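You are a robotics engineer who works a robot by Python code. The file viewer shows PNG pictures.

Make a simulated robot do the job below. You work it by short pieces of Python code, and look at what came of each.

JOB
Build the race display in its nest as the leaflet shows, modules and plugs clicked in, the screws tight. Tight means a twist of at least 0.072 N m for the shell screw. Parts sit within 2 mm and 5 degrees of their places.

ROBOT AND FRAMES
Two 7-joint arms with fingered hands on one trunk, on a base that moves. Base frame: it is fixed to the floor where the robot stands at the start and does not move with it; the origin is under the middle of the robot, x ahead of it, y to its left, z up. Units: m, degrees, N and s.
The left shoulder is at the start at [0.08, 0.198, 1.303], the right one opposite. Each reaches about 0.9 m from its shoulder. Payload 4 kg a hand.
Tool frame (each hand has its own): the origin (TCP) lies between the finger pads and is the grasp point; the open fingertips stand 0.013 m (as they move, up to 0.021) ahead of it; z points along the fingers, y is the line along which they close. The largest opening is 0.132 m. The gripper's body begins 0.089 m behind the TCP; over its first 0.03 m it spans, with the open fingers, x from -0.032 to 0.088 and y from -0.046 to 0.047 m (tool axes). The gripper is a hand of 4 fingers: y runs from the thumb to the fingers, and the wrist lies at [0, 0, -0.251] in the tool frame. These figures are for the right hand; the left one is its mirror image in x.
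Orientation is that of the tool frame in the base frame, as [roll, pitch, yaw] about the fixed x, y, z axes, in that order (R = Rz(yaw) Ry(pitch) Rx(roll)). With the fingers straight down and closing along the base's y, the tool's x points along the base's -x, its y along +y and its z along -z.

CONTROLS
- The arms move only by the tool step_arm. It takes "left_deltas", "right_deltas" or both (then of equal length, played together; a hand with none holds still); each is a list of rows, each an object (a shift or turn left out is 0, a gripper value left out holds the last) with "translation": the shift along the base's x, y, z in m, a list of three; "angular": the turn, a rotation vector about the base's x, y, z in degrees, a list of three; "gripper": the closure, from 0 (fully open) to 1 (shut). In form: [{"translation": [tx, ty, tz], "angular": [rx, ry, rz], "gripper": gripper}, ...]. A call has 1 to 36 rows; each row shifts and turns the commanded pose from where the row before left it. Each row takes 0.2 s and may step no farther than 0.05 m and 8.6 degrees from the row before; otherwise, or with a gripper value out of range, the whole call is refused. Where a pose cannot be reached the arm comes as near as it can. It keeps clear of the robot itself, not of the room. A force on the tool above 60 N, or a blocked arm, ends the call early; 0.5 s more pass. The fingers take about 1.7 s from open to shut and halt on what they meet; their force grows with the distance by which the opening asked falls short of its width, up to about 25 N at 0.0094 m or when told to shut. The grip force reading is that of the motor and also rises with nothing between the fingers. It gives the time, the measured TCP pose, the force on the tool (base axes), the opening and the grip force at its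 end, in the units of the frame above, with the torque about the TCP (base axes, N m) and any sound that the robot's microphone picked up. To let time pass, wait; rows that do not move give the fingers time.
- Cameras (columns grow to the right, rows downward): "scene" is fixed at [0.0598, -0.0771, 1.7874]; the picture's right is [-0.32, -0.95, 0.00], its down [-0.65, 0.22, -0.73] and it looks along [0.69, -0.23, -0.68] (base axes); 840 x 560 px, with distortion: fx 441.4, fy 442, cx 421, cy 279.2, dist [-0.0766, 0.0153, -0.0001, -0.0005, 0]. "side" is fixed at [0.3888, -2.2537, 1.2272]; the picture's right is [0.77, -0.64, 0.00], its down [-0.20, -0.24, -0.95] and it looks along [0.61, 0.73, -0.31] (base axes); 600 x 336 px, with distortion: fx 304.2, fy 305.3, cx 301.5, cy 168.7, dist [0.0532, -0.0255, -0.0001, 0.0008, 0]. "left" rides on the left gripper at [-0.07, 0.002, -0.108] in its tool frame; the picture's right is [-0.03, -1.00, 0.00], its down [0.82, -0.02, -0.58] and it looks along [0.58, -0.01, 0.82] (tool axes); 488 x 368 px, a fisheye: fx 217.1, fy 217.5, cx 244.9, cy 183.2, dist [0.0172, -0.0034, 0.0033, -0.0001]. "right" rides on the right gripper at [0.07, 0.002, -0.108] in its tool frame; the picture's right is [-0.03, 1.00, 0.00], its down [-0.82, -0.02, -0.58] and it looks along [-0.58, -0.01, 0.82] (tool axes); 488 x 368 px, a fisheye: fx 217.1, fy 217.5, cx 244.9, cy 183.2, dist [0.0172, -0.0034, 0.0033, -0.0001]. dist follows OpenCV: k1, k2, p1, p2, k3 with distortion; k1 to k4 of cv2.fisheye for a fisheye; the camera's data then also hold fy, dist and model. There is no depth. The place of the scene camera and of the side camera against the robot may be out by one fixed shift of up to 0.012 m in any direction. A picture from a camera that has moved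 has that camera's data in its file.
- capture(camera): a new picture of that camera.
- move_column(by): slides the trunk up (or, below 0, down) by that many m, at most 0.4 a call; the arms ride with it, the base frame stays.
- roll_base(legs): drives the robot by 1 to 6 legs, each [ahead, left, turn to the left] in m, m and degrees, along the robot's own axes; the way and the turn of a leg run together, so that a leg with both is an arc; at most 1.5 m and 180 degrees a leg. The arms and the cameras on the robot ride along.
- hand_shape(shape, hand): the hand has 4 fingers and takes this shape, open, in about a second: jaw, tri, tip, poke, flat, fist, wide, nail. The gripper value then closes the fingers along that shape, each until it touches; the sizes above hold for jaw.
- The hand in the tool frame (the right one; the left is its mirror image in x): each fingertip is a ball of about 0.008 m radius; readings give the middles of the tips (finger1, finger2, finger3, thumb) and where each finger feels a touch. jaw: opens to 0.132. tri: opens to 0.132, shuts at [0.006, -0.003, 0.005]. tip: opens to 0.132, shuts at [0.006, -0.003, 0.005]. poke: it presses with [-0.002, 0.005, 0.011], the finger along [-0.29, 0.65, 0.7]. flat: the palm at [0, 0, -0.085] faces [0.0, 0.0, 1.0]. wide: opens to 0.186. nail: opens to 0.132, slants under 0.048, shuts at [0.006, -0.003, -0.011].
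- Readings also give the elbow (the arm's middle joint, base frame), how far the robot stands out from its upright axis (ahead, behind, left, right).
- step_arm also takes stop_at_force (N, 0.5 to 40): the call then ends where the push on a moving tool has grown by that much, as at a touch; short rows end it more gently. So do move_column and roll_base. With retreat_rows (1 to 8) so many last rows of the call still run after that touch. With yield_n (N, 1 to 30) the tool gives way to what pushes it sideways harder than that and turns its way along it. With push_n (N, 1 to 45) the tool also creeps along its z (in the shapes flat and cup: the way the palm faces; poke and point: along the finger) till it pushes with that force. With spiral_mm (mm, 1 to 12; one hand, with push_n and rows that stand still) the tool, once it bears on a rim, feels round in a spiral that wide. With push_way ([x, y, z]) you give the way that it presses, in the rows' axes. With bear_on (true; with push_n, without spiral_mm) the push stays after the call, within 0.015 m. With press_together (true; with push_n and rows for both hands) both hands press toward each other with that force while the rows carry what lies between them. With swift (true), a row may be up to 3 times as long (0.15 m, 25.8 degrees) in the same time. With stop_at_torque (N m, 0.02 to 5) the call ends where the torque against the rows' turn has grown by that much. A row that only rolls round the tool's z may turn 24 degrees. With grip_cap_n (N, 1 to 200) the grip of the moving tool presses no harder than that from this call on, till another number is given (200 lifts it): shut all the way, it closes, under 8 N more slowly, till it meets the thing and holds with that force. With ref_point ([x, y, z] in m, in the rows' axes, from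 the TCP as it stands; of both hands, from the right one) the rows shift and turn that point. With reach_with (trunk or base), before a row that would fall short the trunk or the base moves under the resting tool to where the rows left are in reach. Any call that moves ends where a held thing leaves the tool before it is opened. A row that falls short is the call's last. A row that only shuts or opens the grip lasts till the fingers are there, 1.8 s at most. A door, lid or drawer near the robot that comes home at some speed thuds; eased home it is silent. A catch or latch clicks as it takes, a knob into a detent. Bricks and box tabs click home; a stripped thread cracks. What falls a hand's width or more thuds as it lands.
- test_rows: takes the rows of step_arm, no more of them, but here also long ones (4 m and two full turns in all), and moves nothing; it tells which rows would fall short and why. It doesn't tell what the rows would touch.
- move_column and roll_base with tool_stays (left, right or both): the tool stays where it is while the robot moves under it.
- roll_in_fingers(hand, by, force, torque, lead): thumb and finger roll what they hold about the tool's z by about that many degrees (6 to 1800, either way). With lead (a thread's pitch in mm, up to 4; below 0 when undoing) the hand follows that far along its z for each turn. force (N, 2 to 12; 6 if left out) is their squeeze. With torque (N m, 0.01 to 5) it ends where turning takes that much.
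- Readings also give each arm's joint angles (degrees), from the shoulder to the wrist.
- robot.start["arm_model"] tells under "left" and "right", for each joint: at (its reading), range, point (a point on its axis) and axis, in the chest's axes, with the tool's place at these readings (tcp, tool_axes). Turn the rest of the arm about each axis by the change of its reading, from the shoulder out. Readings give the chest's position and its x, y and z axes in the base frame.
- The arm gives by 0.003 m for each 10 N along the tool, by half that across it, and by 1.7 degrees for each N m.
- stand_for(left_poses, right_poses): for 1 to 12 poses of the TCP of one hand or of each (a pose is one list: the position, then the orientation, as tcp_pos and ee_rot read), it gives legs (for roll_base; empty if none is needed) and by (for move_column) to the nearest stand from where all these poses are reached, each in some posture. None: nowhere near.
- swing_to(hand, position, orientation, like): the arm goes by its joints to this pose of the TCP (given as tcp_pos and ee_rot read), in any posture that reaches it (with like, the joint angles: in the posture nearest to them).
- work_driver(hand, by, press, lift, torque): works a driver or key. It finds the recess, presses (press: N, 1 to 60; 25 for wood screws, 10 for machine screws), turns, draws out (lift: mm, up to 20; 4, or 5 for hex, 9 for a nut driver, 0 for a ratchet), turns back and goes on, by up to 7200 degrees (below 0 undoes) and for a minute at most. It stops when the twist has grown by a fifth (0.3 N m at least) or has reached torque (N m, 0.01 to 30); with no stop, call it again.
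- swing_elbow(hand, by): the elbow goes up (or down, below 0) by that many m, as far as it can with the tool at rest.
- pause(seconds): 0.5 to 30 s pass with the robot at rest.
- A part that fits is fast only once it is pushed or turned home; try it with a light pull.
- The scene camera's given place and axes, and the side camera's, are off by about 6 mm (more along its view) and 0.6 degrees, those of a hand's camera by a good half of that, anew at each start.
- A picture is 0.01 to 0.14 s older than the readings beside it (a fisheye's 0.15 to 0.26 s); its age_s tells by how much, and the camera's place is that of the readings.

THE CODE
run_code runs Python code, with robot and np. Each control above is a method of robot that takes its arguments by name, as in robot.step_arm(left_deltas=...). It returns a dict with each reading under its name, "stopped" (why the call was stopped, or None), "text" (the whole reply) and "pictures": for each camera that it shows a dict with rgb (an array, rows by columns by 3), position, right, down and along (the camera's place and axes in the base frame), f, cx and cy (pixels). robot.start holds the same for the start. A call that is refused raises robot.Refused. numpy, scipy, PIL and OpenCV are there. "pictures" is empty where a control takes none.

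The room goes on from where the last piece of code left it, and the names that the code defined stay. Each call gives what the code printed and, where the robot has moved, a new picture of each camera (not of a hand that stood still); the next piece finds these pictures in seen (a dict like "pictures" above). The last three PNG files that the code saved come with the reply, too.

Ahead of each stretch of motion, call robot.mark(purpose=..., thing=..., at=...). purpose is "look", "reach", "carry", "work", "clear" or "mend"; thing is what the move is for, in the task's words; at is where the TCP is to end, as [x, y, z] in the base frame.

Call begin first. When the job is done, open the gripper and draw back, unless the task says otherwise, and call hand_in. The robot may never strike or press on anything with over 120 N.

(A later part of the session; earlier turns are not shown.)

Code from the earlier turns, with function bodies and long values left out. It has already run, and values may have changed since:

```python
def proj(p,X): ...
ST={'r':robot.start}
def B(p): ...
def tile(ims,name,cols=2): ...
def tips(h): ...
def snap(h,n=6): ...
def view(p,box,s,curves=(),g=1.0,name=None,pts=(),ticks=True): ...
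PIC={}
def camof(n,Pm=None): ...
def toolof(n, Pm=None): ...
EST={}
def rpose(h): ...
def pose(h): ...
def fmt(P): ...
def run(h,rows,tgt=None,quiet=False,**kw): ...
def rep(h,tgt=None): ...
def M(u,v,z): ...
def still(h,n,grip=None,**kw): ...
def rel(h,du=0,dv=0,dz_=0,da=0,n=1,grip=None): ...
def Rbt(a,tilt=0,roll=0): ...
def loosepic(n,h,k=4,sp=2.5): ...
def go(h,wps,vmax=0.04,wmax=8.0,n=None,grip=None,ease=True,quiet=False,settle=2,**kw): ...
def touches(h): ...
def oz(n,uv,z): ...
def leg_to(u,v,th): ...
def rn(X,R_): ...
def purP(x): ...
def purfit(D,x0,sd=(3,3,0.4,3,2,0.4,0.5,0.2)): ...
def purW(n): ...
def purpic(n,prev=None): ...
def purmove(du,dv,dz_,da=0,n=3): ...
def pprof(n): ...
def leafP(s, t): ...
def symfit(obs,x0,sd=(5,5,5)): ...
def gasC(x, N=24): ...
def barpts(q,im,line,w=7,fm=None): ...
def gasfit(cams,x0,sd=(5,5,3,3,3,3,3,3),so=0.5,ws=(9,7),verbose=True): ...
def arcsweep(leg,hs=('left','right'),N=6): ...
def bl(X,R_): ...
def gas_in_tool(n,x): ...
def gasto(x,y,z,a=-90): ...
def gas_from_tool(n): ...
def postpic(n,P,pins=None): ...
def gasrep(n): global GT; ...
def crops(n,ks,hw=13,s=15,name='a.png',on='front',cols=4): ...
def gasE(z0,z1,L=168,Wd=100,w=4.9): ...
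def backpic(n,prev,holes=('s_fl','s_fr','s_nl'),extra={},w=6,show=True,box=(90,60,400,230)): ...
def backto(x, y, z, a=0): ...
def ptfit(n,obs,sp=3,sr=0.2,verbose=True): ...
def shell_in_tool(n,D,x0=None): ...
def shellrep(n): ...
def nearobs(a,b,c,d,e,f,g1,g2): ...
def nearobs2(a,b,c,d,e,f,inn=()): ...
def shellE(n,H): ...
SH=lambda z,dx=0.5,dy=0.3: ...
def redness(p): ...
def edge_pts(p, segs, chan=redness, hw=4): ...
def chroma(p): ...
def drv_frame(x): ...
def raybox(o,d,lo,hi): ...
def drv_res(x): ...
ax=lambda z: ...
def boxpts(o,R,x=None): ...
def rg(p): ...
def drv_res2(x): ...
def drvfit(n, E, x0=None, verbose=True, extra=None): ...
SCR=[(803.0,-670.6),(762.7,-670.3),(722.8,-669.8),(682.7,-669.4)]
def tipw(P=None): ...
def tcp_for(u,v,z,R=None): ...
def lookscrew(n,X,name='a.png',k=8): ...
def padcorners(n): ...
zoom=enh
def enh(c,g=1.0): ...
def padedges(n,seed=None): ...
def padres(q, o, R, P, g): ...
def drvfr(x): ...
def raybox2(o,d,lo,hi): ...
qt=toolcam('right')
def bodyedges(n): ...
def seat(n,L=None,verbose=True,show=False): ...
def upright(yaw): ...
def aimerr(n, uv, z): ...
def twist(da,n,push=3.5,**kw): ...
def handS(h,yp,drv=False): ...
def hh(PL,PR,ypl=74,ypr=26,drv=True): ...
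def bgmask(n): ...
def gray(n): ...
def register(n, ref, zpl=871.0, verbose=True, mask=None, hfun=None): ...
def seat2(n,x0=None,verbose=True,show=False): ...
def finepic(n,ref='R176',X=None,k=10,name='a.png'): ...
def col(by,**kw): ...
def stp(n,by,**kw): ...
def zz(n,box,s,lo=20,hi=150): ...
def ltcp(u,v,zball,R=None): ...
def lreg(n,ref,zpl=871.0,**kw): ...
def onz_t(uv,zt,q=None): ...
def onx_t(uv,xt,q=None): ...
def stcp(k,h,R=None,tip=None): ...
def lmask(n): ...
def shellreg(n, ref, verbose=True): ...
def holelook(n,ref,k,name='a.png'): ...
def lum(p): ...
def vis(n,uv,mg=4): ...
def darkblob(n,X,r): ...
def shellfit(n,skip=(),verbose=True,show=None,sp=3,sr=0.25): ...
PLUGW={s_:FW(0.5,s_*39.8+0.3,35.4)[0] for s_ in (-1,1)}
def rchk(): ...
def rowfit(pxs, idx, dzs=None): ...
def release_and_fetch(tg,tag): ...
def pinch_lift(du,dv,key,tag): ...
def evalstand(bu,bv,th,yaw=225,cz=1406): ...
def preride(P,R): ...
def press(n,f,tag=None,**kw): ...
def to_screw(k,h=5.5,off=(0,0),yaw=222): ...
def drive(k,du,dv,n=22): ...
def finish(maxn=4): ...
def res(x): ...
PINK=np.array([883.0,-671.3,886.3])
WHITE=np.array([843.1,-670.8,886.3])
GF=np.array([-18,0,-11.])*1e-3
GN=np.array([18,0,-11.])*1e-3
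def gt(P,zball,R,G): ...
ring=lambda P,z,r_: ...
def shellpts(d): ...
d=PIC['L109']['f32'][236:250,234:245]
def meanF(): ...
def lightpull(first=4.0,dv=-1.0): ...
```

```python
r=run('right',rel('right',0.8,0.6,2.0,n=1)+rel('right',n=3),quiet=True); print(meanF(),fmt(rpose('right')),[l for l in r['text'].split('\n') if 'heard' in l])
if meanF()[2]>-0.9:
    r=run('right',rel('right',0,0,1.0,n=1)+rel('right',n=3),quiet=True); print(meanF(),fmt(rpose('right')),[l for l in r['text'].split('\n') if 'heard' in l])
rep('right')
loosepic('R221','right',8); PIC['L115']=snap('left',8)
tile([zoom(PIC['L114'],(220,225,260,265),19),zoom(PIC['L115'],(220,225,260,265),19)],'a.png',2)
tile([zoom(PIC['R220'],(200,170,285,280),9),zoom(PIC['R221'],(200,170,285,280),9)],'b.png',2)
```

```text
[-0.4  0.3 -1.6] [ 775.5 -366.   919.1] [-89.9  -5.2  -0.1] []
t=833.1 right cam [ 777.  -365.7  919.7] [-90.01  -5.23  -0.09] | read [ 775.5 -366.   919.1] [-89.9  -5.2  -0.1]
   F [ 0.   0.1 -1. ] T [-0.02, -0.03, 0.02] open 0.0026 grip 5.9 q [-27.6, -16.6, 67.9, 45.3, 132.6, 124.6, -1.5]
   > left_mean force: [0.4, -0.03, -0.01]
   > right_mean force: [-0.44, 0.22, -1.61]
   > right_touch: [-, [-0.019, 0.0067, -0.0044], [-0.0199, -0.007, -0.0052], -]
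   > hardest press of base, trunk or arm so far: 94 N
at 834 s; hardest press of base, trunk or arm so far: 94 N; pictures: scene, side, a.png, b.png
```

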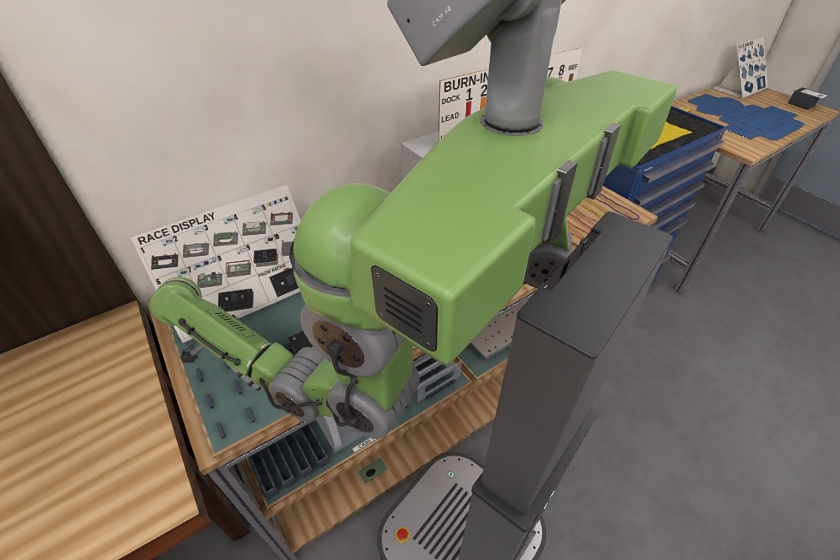

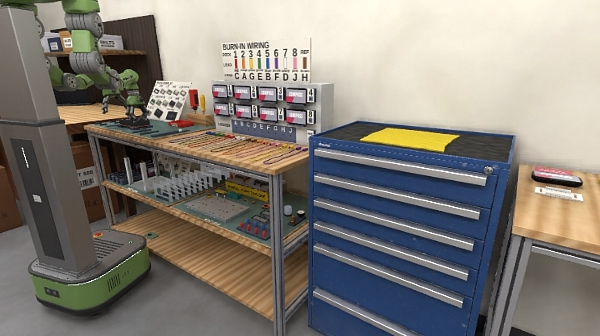

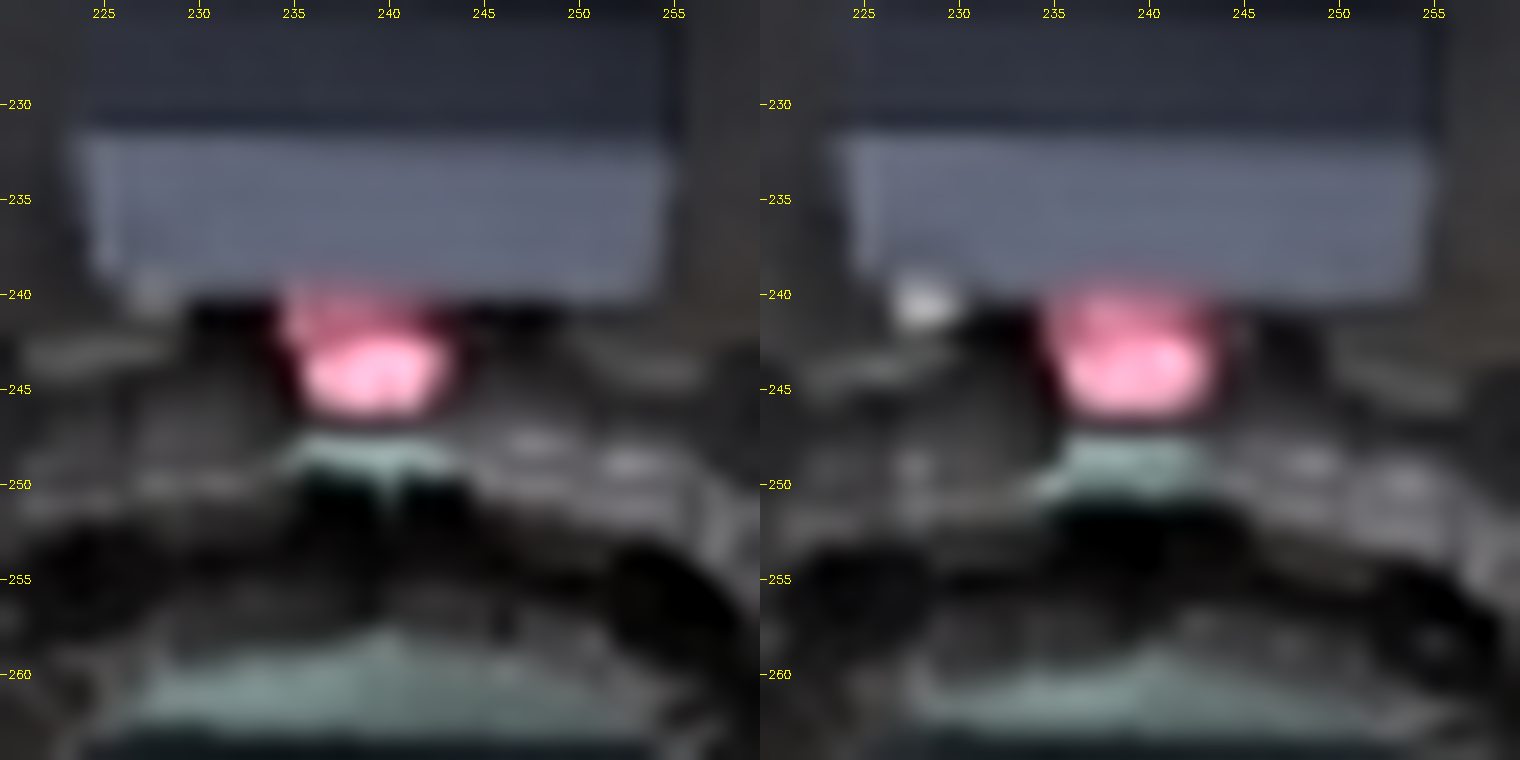

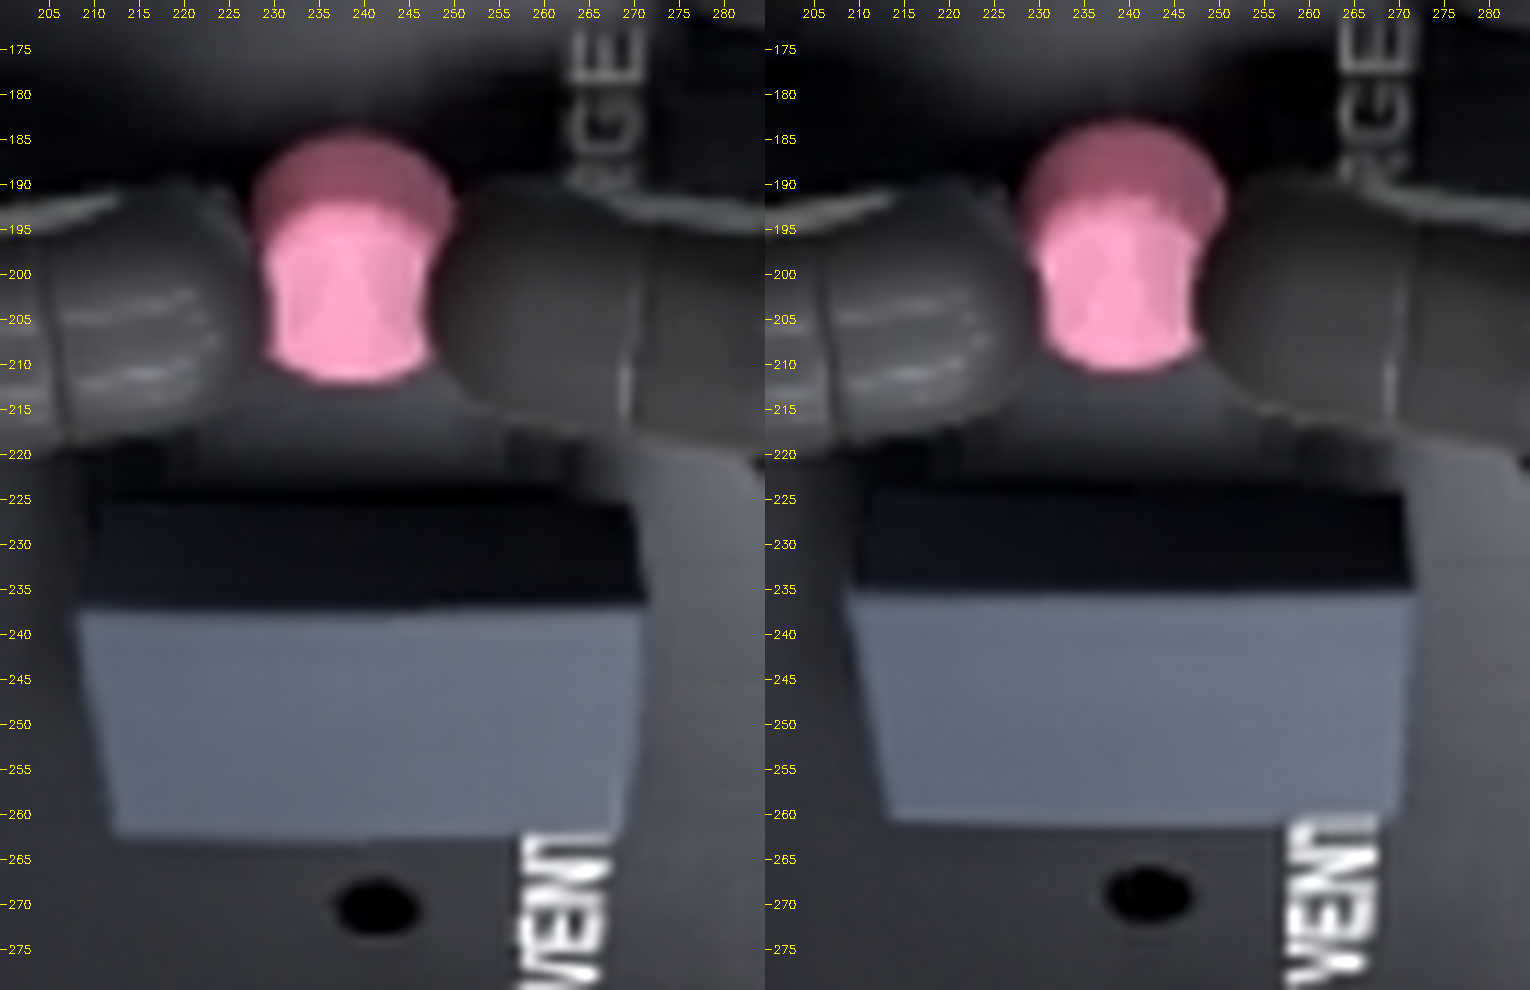

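```python
p,R=pose('right')
robot.mark(purpose='clear',thing='pink plug',at=(p+[0,0,0.03]).tolist())
still('right',1,grip=0.8,quiet=True)
run('right',rel('right',0,0,9,n=1,grip=0.78),quiet=True)
RW=Rbt(195,5,0); tg=gt(WHITE,907,RW,GN); p,R=pose('right')
robot.mark(purpose='reach',thing='white plug',at=gt(WHITE,886,RW,GN).tolist())
wps=[(p+[0,0,0.018]+M(3,-15,0),Rbt(268,-4,0)),(gt((838,-630),945,Rbt(203,4,0),GN),Rbt(203,4,0)),(tg+[0,0,0.012],RW),(tg,None)]
r=go('right',wps,grip=0.78); print(np.round(tips('right')*1000,1).tolist())
loosepic('R222','right',8); loosepic('L116','left',8); q=camof('R222')
print([np.round(proj(q,M(*P))[0],1) for P in (PINK,WHITE)], proj(qt,np.array([GF,GN])))
tile([zoom(PIC['R222'],(180,10,310,230),5),zoom(PIC['L116'],(200,195,285,265),11)],'a.png',2)
```

```text
t=838.3 right cam [ 861.2 -668.2  896.3] [-164.95    4.81    0.26] | read [ 860.8 -666.2  895.1] [-164.9    4.8    0.2] | aim [ 861.3 -665.9  897.6] [-165.    5.   -0.]
   F [ 0.3 -0.8 -0.1] T [0.0, 0.02, 0.03] open 0.028 grip 0.1 q [22.7, -22.5, 58.4, 61.8, 144.1, 113.9, 30.0]
   > left_mean force: [0.2, 0.07, -0.13]
   > right_mean force: [0.13, -0.5, -0.52]
   > hardest press of base, trunk or arm so far: 94 N
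[[18.9, 21.5, -10.0], [-17.9, 22.1, -11.3], [-18.6, -23.3, -11.0], [19.3, -22.2, -10.8]]
[array([227.5, 182.6]), array([241.2, 131.9])] [[239.0342 202.2105]
 [236.0934 147.8673]]
at 838 s; hardest press of base, trunk or arm so far: 94 N; pictures: scene, right, side, a.png
```

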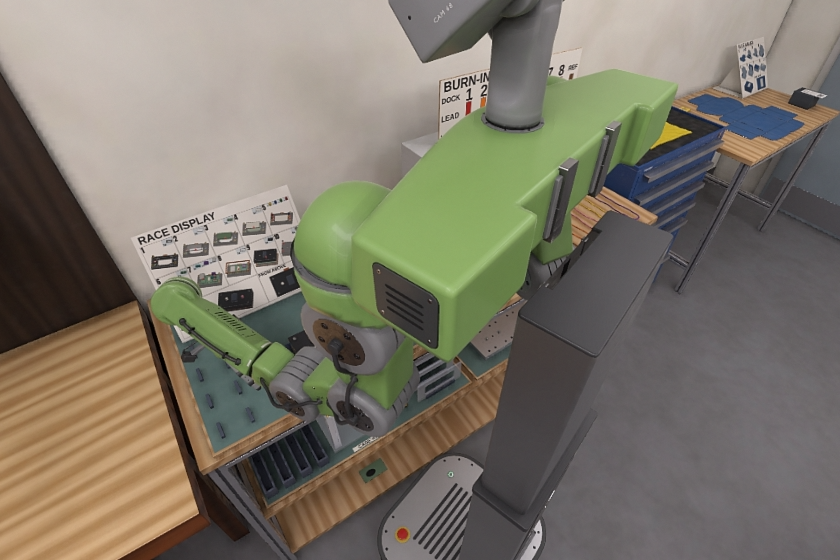

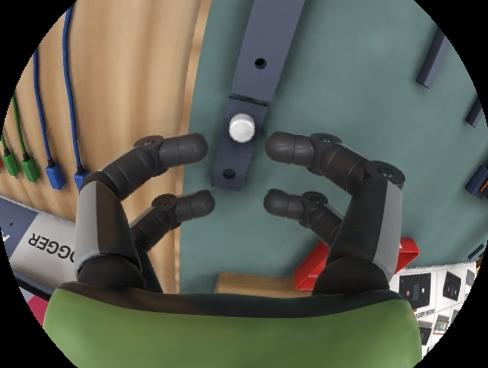

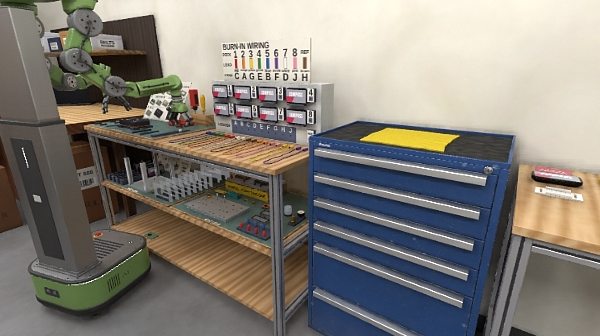

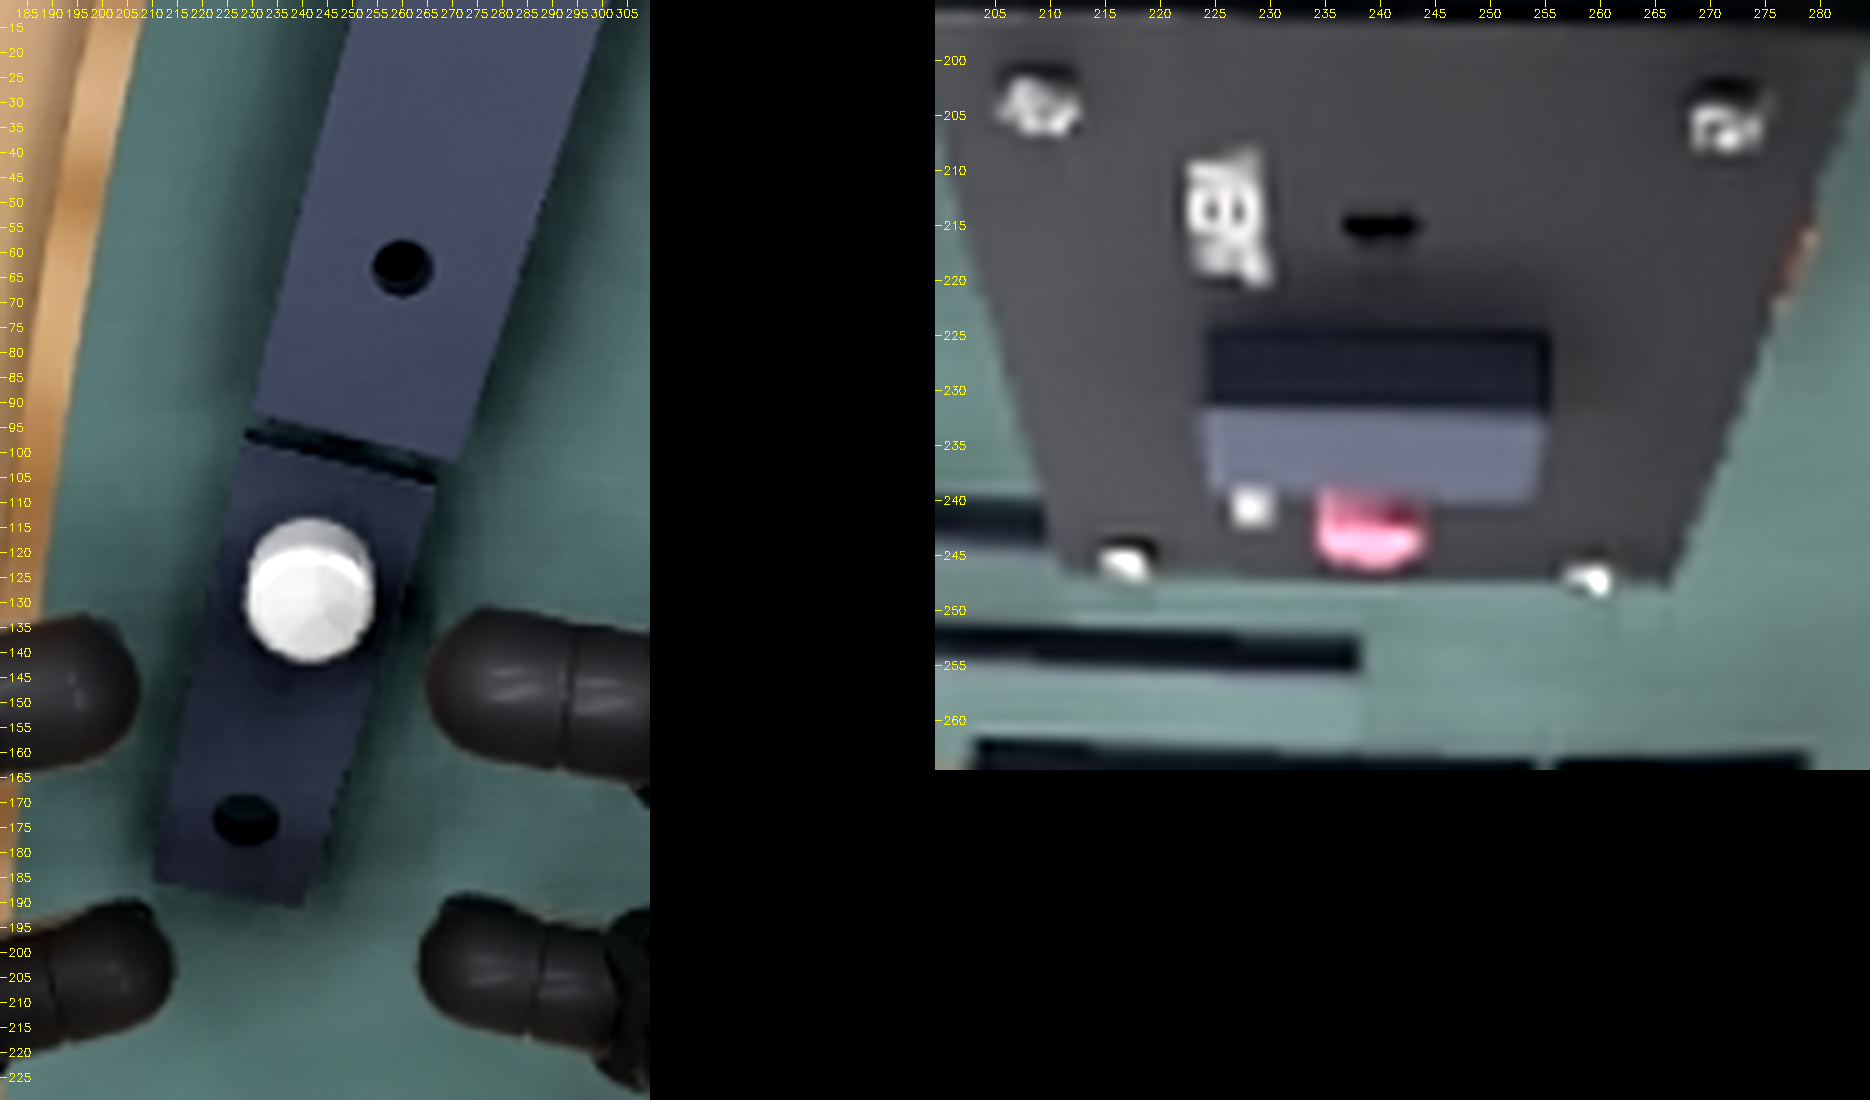

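```python
ptfit('R222',[(M(*WHITE),(241.5,130.3)),(M(PINK[0],PINK[1],877),(228.8,173.7)),(M(*SCR[0],882.1),(260.2,63.2)),(M(822.8,-659.2,882.1),(270.7,102.2)),(M(822,-682.3,882.1),(230,92)),(M(897.7,-660.3,877),(240.2,191.2)),(M(897.6,-683.4,877),(209.8,186))],sr=0.25)
p,R=toolof('R222'); print(fmt((p,R)),'grip point',B(p+R@GN)*1000,'plug',oz('R222',(241.5,130.3),886.3))
q=camof('R222'); a=view(q,(218,103,268,153),18,[ring(WHITE,886.3,7.6),ring(WHITE,877,7.6)],g=0.9); tile([a],'a.png',1)
```

```text
R222 [ 0.42 -0.23 -0.29  0.02 -0.08 -0.01] res [ 0.4  1.1  0.2  0.3 -0.3  0.2 -0.4 -0.4  0.4 -0.9 -0.8  0.1  0.1 -0.2]
[ 861.6 -668.6  896.1] [-164.96    4.88    0.28] grip point [ 843.4103 -673.4473  905.4974] plug [ 842.4 -671.2  886.3]
at 838 s; hardest press of base, trunk or arm so far: 94 N; pictures: a.png
```

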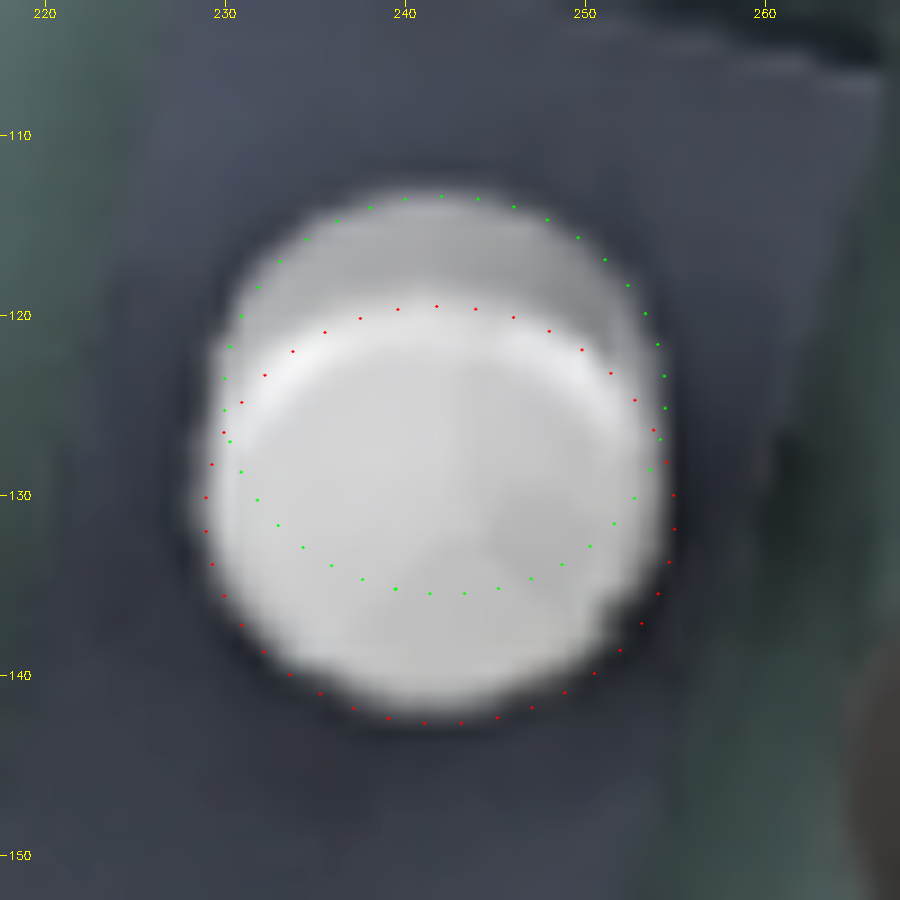

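```python
rows=rel('right',-0.5,1.8,-10,n=1,grip=0.82)+rel('right',0,0,-6.0,n=1)+rel('right',0,0,-3,n=1)+rel('right',n=2)
r=run('right',rows); print(np.round(tips('right')*1000,1).tolist())
loosepic('R223','right',8); q=camof('R223')
tile([zoom(PIC['R223'],(190,50,300,220),7)],'a.png',1)
```

```text
t=839.3 right cam [ 859.6 -665.4  878.5] [-164.95    4.71    0.35] | read [ 860.9 -664.7  878.3] [-164.9    4.8    0.3]
   F [ 0.  -0.6 -0.2] T [0.01, 0.01, -0.02] open 0.0223 grip 0.1 q [22.3, -21.6, 55.8, 61.3, 145.7, 110.7, 32.0]
   > left_mean force: [-0.15, -0.05, -0.03]
   > right_mean force: [-0.14, -0.14, 0.07]
   > hardest press of base, trunk or arm so far: 94 N
[[18.2, 19.2, -11.0], [-17.8, 19.2, -11.0], [-18.2, -18.9, -10.0], [17.9, -20.3, -11.1]]
at 839 s; hardest press of base, trunk or arm so far: 94 N; pictures: scene, right, side, a.png
```

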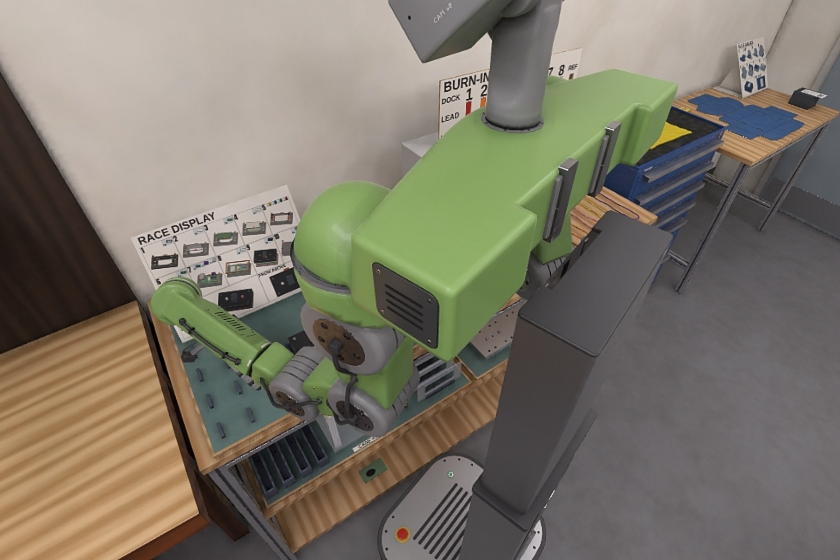

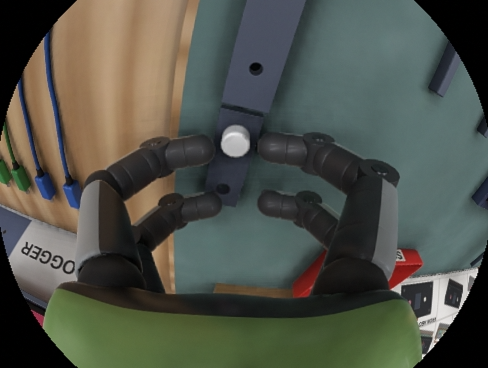

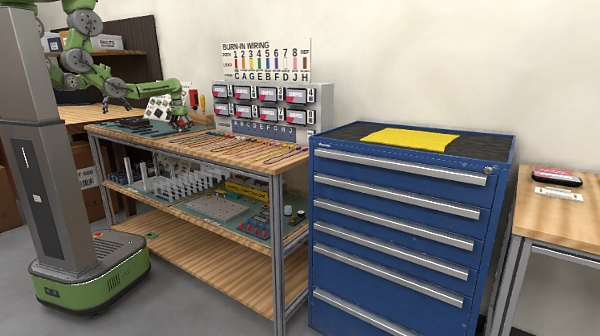

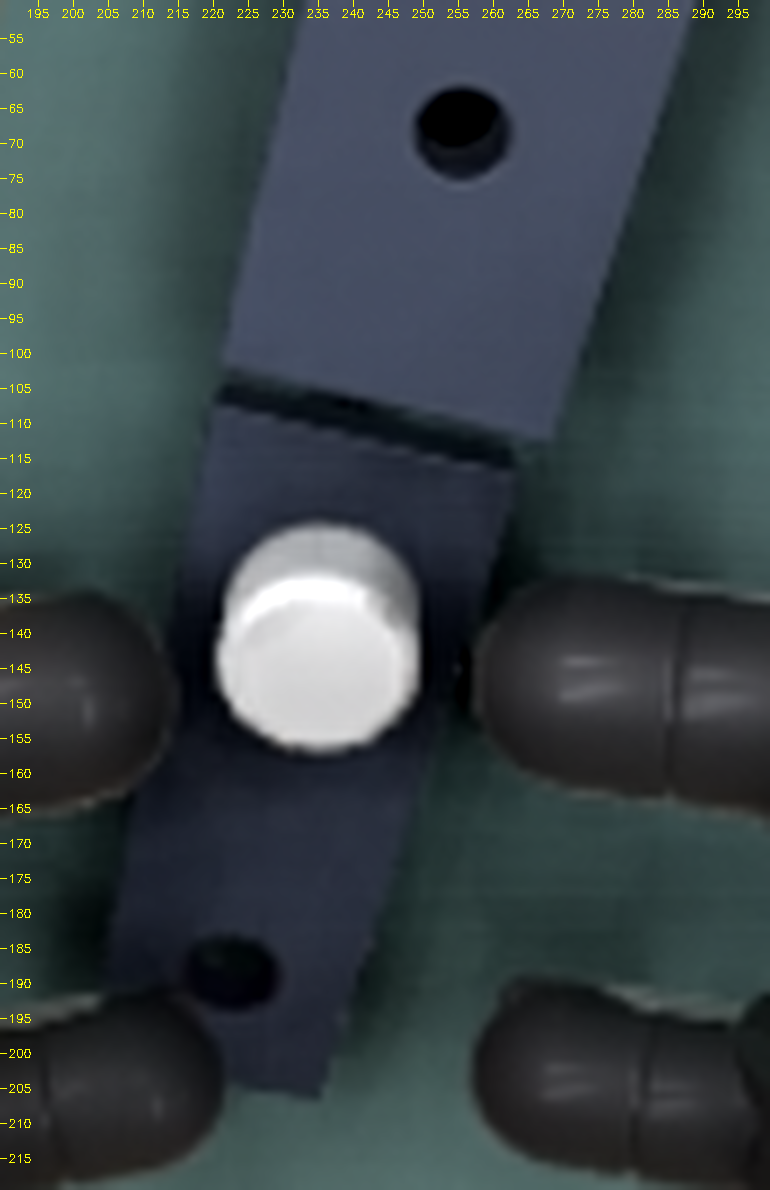

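```python
WH=np.array([842.6,-671.1,886.3])
ptfit('R223',[(M(*WH),(235,144.2)),(M(PINK[0],PINK[1],877),(222.6,188.5)),(M(*SCR[0],882.1),(255.7,68.6)),(M(822.8,-659.2,882.1),(268.5,112.5)),(M(822,-682.3,882.1),(221.2,101.5)),(M(897.7,-660.3,877),(235.2,206.5))],sr=0.2)
p,R=toolof('R223'); g=B(p+R@GN)*1000; print(fmt((p,R)),'grip point',g,'plug',oz('R223',(235,144.2),886.3))
```

```text
R223 [ 1.04 -0.09  1.3   0.03 -0.14  0.04] res [ 0.3  0.3  0.4  0.4 -0.3  0.1 -1.  -0.2  1.  -1.  -0.5  0. ]
[ 860.8 -665.7  880. ] [-164.91    4.84    0.4 ] grip point [ 842.6125 -670.5366  889.4493] plug [ 842.5 -671.3  886.3]
at 839 s; hardest press of base, trunk or arm so far: 94 N; pictures: none, as the robot has not moved
```

```python
r=run('right',rel('right',0,-0.5,-2.2,n=1)+rel('right',n=1),quiet=True); print(fmt(rpose('right')),np.round(B(r['right_contact_force']),1))
r=still('right',1,grip=1,grip_cap_n=6); T=tips('right')*1000; print(np.round(T,1).tolist())
gap=T[0,1]-T[3,1]; print(gap); C=touches('right')
loosepic('R224','right',4)
if 24<gap<31 and C[0] is not None and C[3] is not None and abs(C[0][1])<0.0095:
    RV=Rbt(270,5,0); robot.mark(purpose='carry',thing='white plug',at=gt(B(PLUGW[1])*1000,927,RV,GN).tolist())
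    r=run('right',rel('right',0,0,7,n=2)+rel('right',0,0,14,n=2)+rel('right',n=2)); print(np.round(tips('right')*1000,1).tolist())
loosepic('R225','right',8)
tile([zoom(PIC['R224'],(205,110,270,175),13),zoom(PIC['R225'],(205,110,270,175),13)],'a.png',2)
```

```text
[ 859.8 -665.1  876.4] [-164.9    4.8    0.3] [ 0.4 -0.1  0.1]
t=841.0 right cam [ 859.6 -665.2  877. ] [-164.89    4.74    0.36] | read [ 859.7 -664.9  876.3] [-164.9    4.8    0.3]
   F [-0.5 -0.5  0.2] T [-0.01, 0.03, -0.01] open 0.0073 grip 4.7 q [22.3, -21.6, 55.4, 61.3, 146.0, 110.2, 32.2]
   > left_mean force: [0.04, 0.18, 0.06]
   > right_mean force: [0.25, -0.1, 0.02]
   > hardest press of base, trunk or arm so far: 94 N
[[18.7, 14.7, -10.3], [-18.5, 7.1, -10.2], [-18.7, -7.1, -9.8], [18.9, -15.6, -10.3]]
30.299999999999997
at 841 s; hardest press of base, trunk or arm so far: 94 N; pictures: scene, right, side, a.png
```

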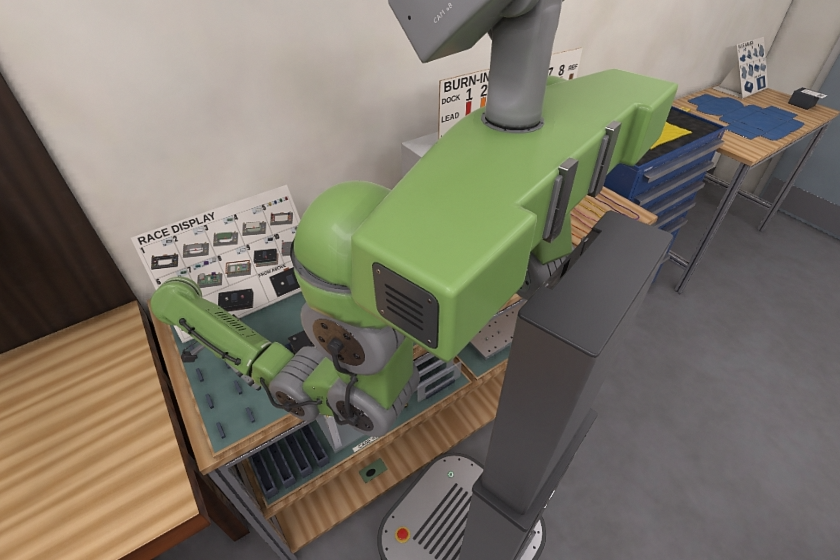

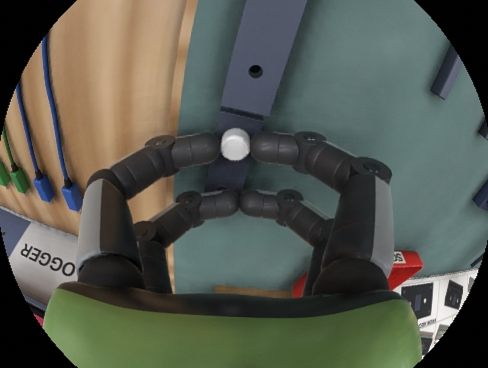

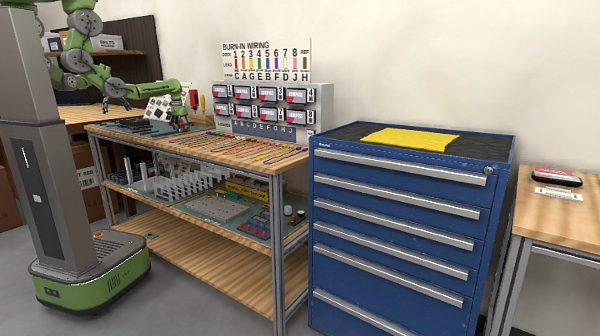

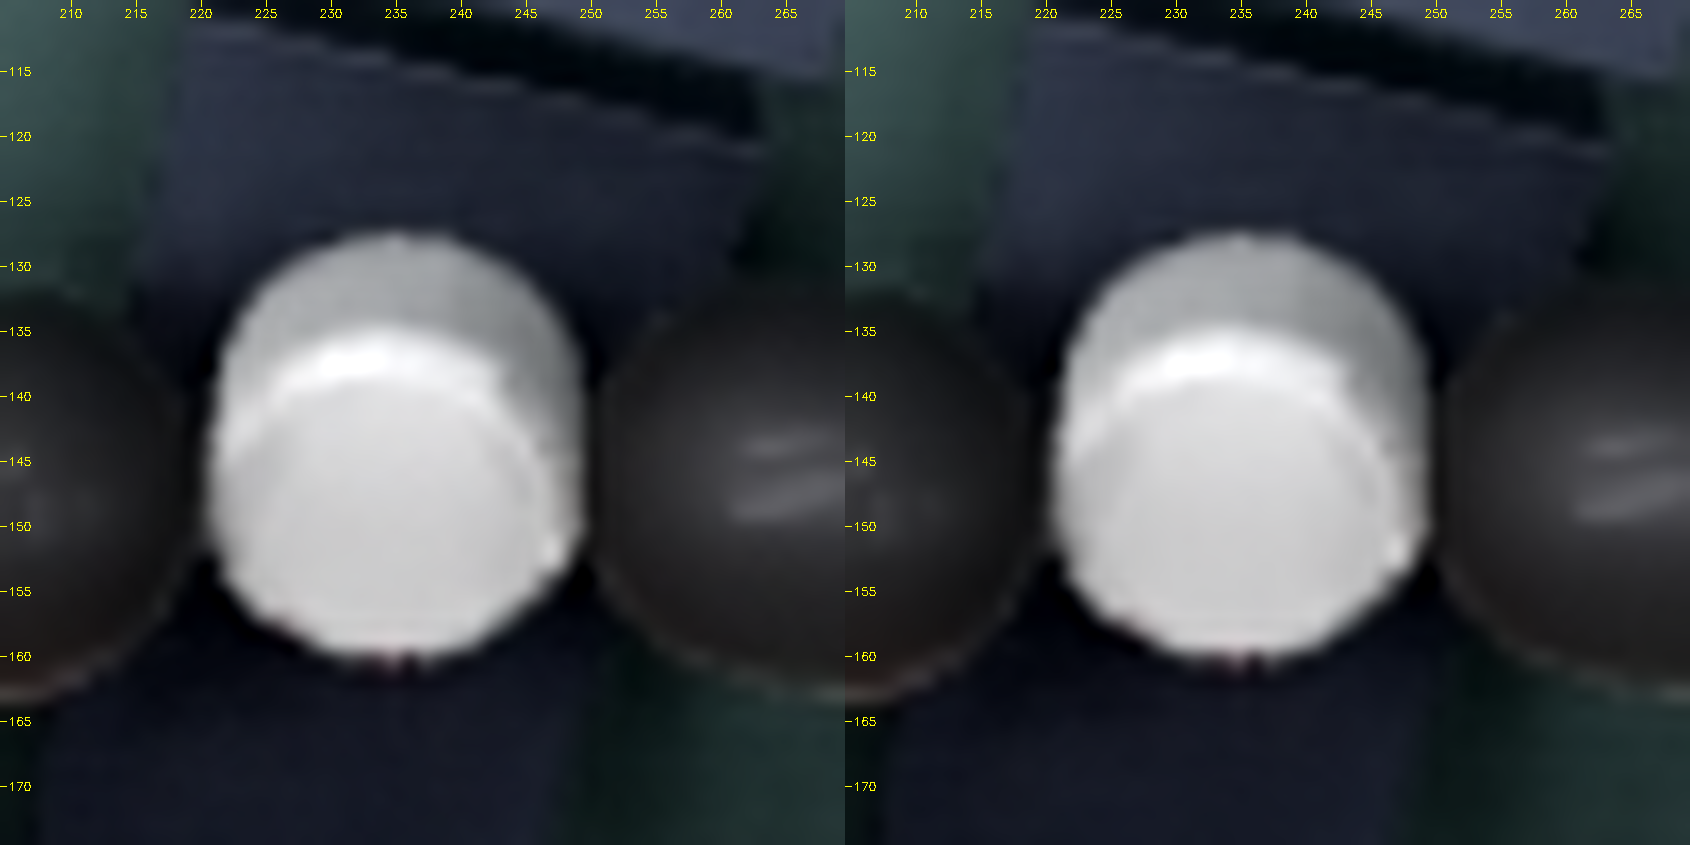

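```python
r=still('right',3,grip=1); T=tips('right')*1000; print(np.round(T,1).tolist())
loosepic('R226','right',4)
tile([zoom(PIC['R224'],(205,110,270,175),13),zoom(PIC['R226'],(205,110,270,175),13)],'a.png',2)
```

```text
t=841.9 right cam [ 859.6 -665.3  877.2] [-164.88    4.75    0.37] | read [ 859.8 -665.1  876.5] [-164.9    4.8    0.3]
   F [ 0.4 -0.5 -0.5] T [0.0, 0.01, -0.03] open 0.0031 grip 5.8 q [22.3, -21.6, 55.4, 61.4, 146.0, 110.2, 32.2]
   > left_mean force: [0.1, -0.07, -0.03]
   > right_mean force: [-0.32, 0.21, 0.03]
   > right_touch: [[0.0197, 0.0065, -0.0105], -, -, [0.0191, -0.0078, -0.0093]]
   > hardest press of base, trunk or arm so far: 94 N
[[18.4, 12.4, -11.4], [-18.6, 6.9, -10.2], [-18.0, -6.3, -10.1], [19.5, -12.3, -10.0]]
at 842 s; hardest press of base, trunk or arm so far: 94 N; pictures: scene, right, side, a.png
```

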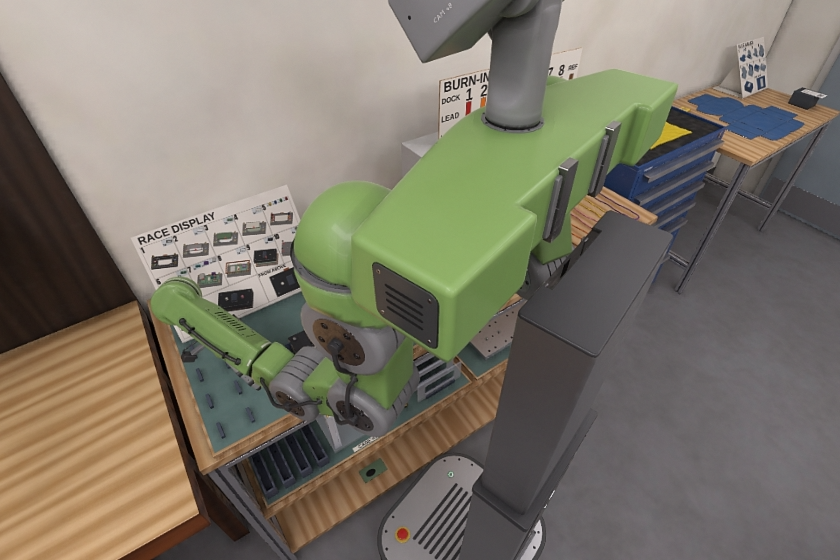

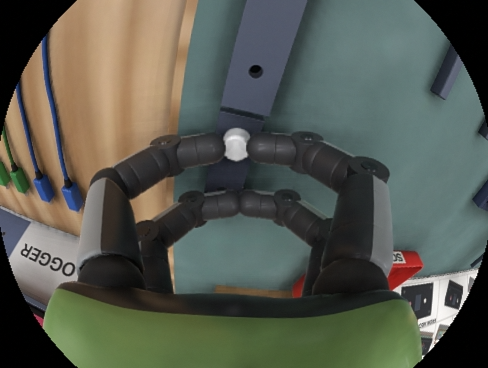

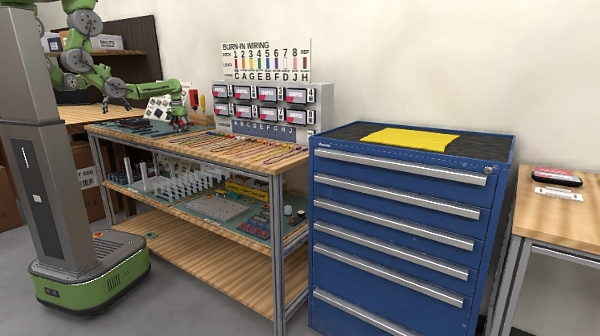

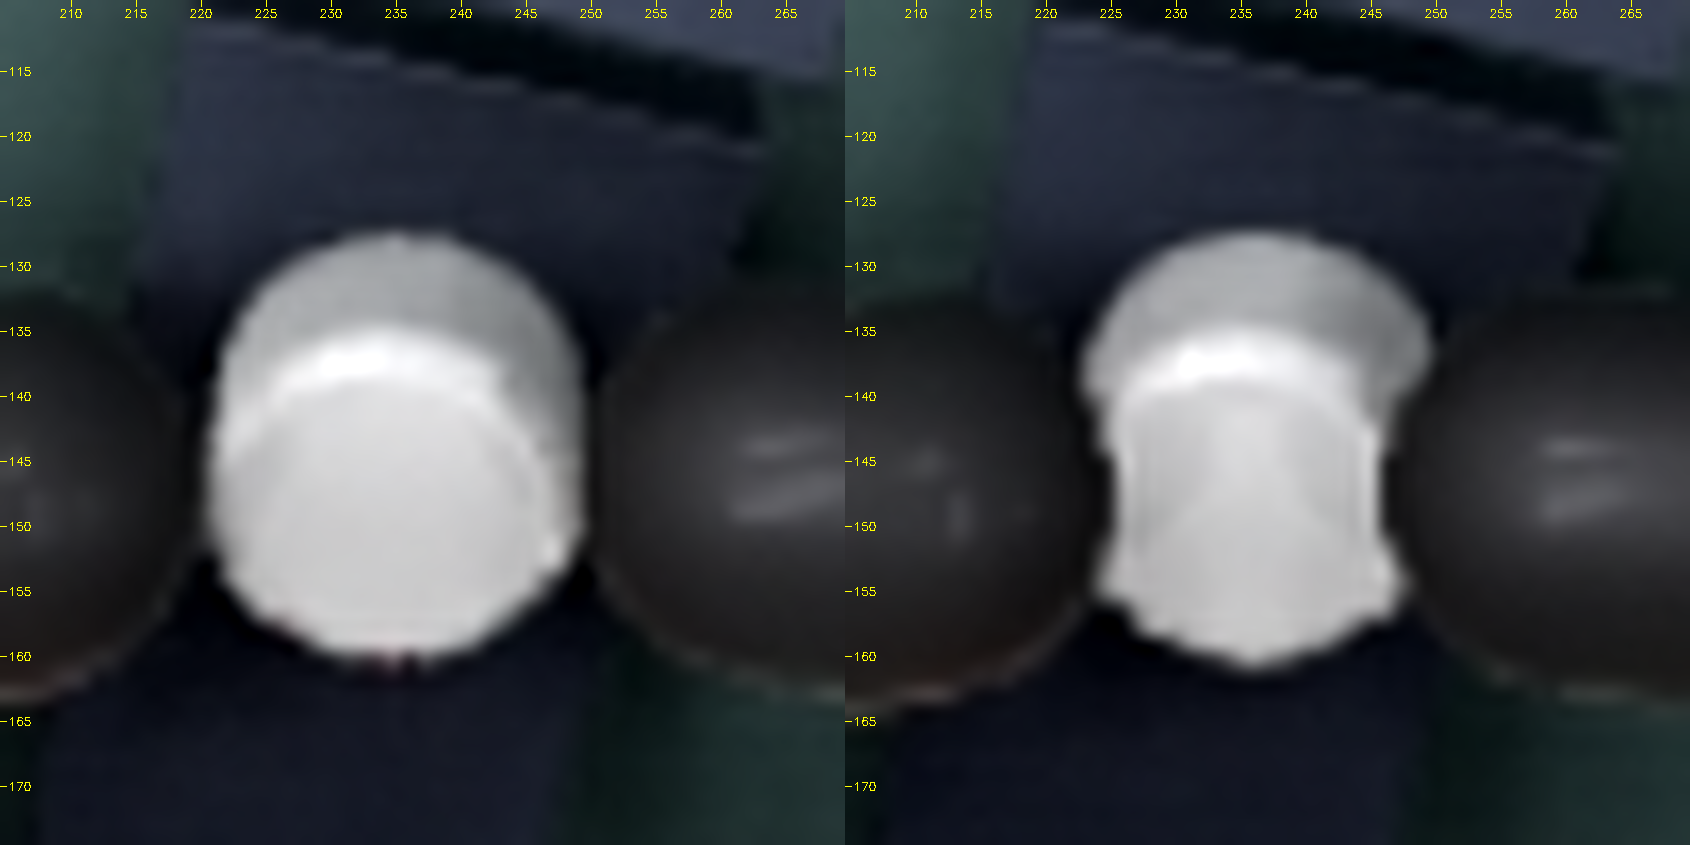

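```python
RV=Rbt(270,5,0); HV=B(PLUGW[1])*1000; PT=onz_t((235.8,148),-11,qt)*1e-3; print(PT*1000)
robot.mark(purpose='carry',thing='white plug',at=gt(HV,927,RV,PT).tolist())
r=run('right',rel('right',0,0,7,n=2)+rel('right',0,0,12,n=1),quiet=True); C=touches('right'); print(C)
if C[0] is not None and C[3] is not None:
    tg=gt(HV,948,RV,PT); EST['right']=rpose('right')
    wps=[(gt((836,-635),950,Rbt(202,5,0),PT),Rbt(202,5,0)),(gt((782,-295),962,Rbt(267,5,0),PT),Rbt(267,5,0)),(tg+[0,0,0.007],RV),(tg,None)]
    r=go('right',wps,vmax=0.035); print(np.round(tips('right')*1000,1).tolist())
loosepic('R227','right',8); loosepic('L117','left',8)
tile([zoom(PIC['R226'],(205,105,270,175),12),zoom(PIC['R227'],(205,105,270,175),12)],'a.png',2)
tile([zoom(PIC['R227'],(120,0,360,220),6)],'b.png',1)
tile([zoom(PIC['L117'],(190,185,300,285),10)],'c.png',1)
```

```text
[ 17.9293  -0.1527 -11.    ]
[[0.0191, 0.0069, -0.0084], None, None, [0.019, -0.0063, -0.009]]
t=846.6 right cam [ 778.4 -248.5  939.4] [-89.84   4.91  -0.16] | read [ 777.7 -246.1  939.8] [-90.    5.   -0.2] | aim [ 777.3 -246.8  938.6] [-90.   5.  -0.]
   F [ 0.9 -0.6 -0.8] T [0.03, 0.01, -0.03] open 0.0029 grip 6.8 q [-34.0, 0.6, 53.9, 45.0, 143.8, 117.7, 9.9]
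   > left_mean force: [0.22, -0.06, -0.09]
   > right_mean force: [-0.22, 0.09, -0.28]
   > right_touch: [[0.0193, 0.007, -0.0083], -, -, [0.0189, -0.007, -0.0094]]
   > hardest press of base, trunk or arm so far: 94 N
[[18.6, 13.1, -10.1], [-18.6, 6.9, -10.2], [-18.0, -6.3, -10.1], [19.0, -13.3, -10.8]]
at 847 s; hardest press of base, trunk or arm so far: 94 N; pictures: scene, right, side, a.png, b.png, c.png
```

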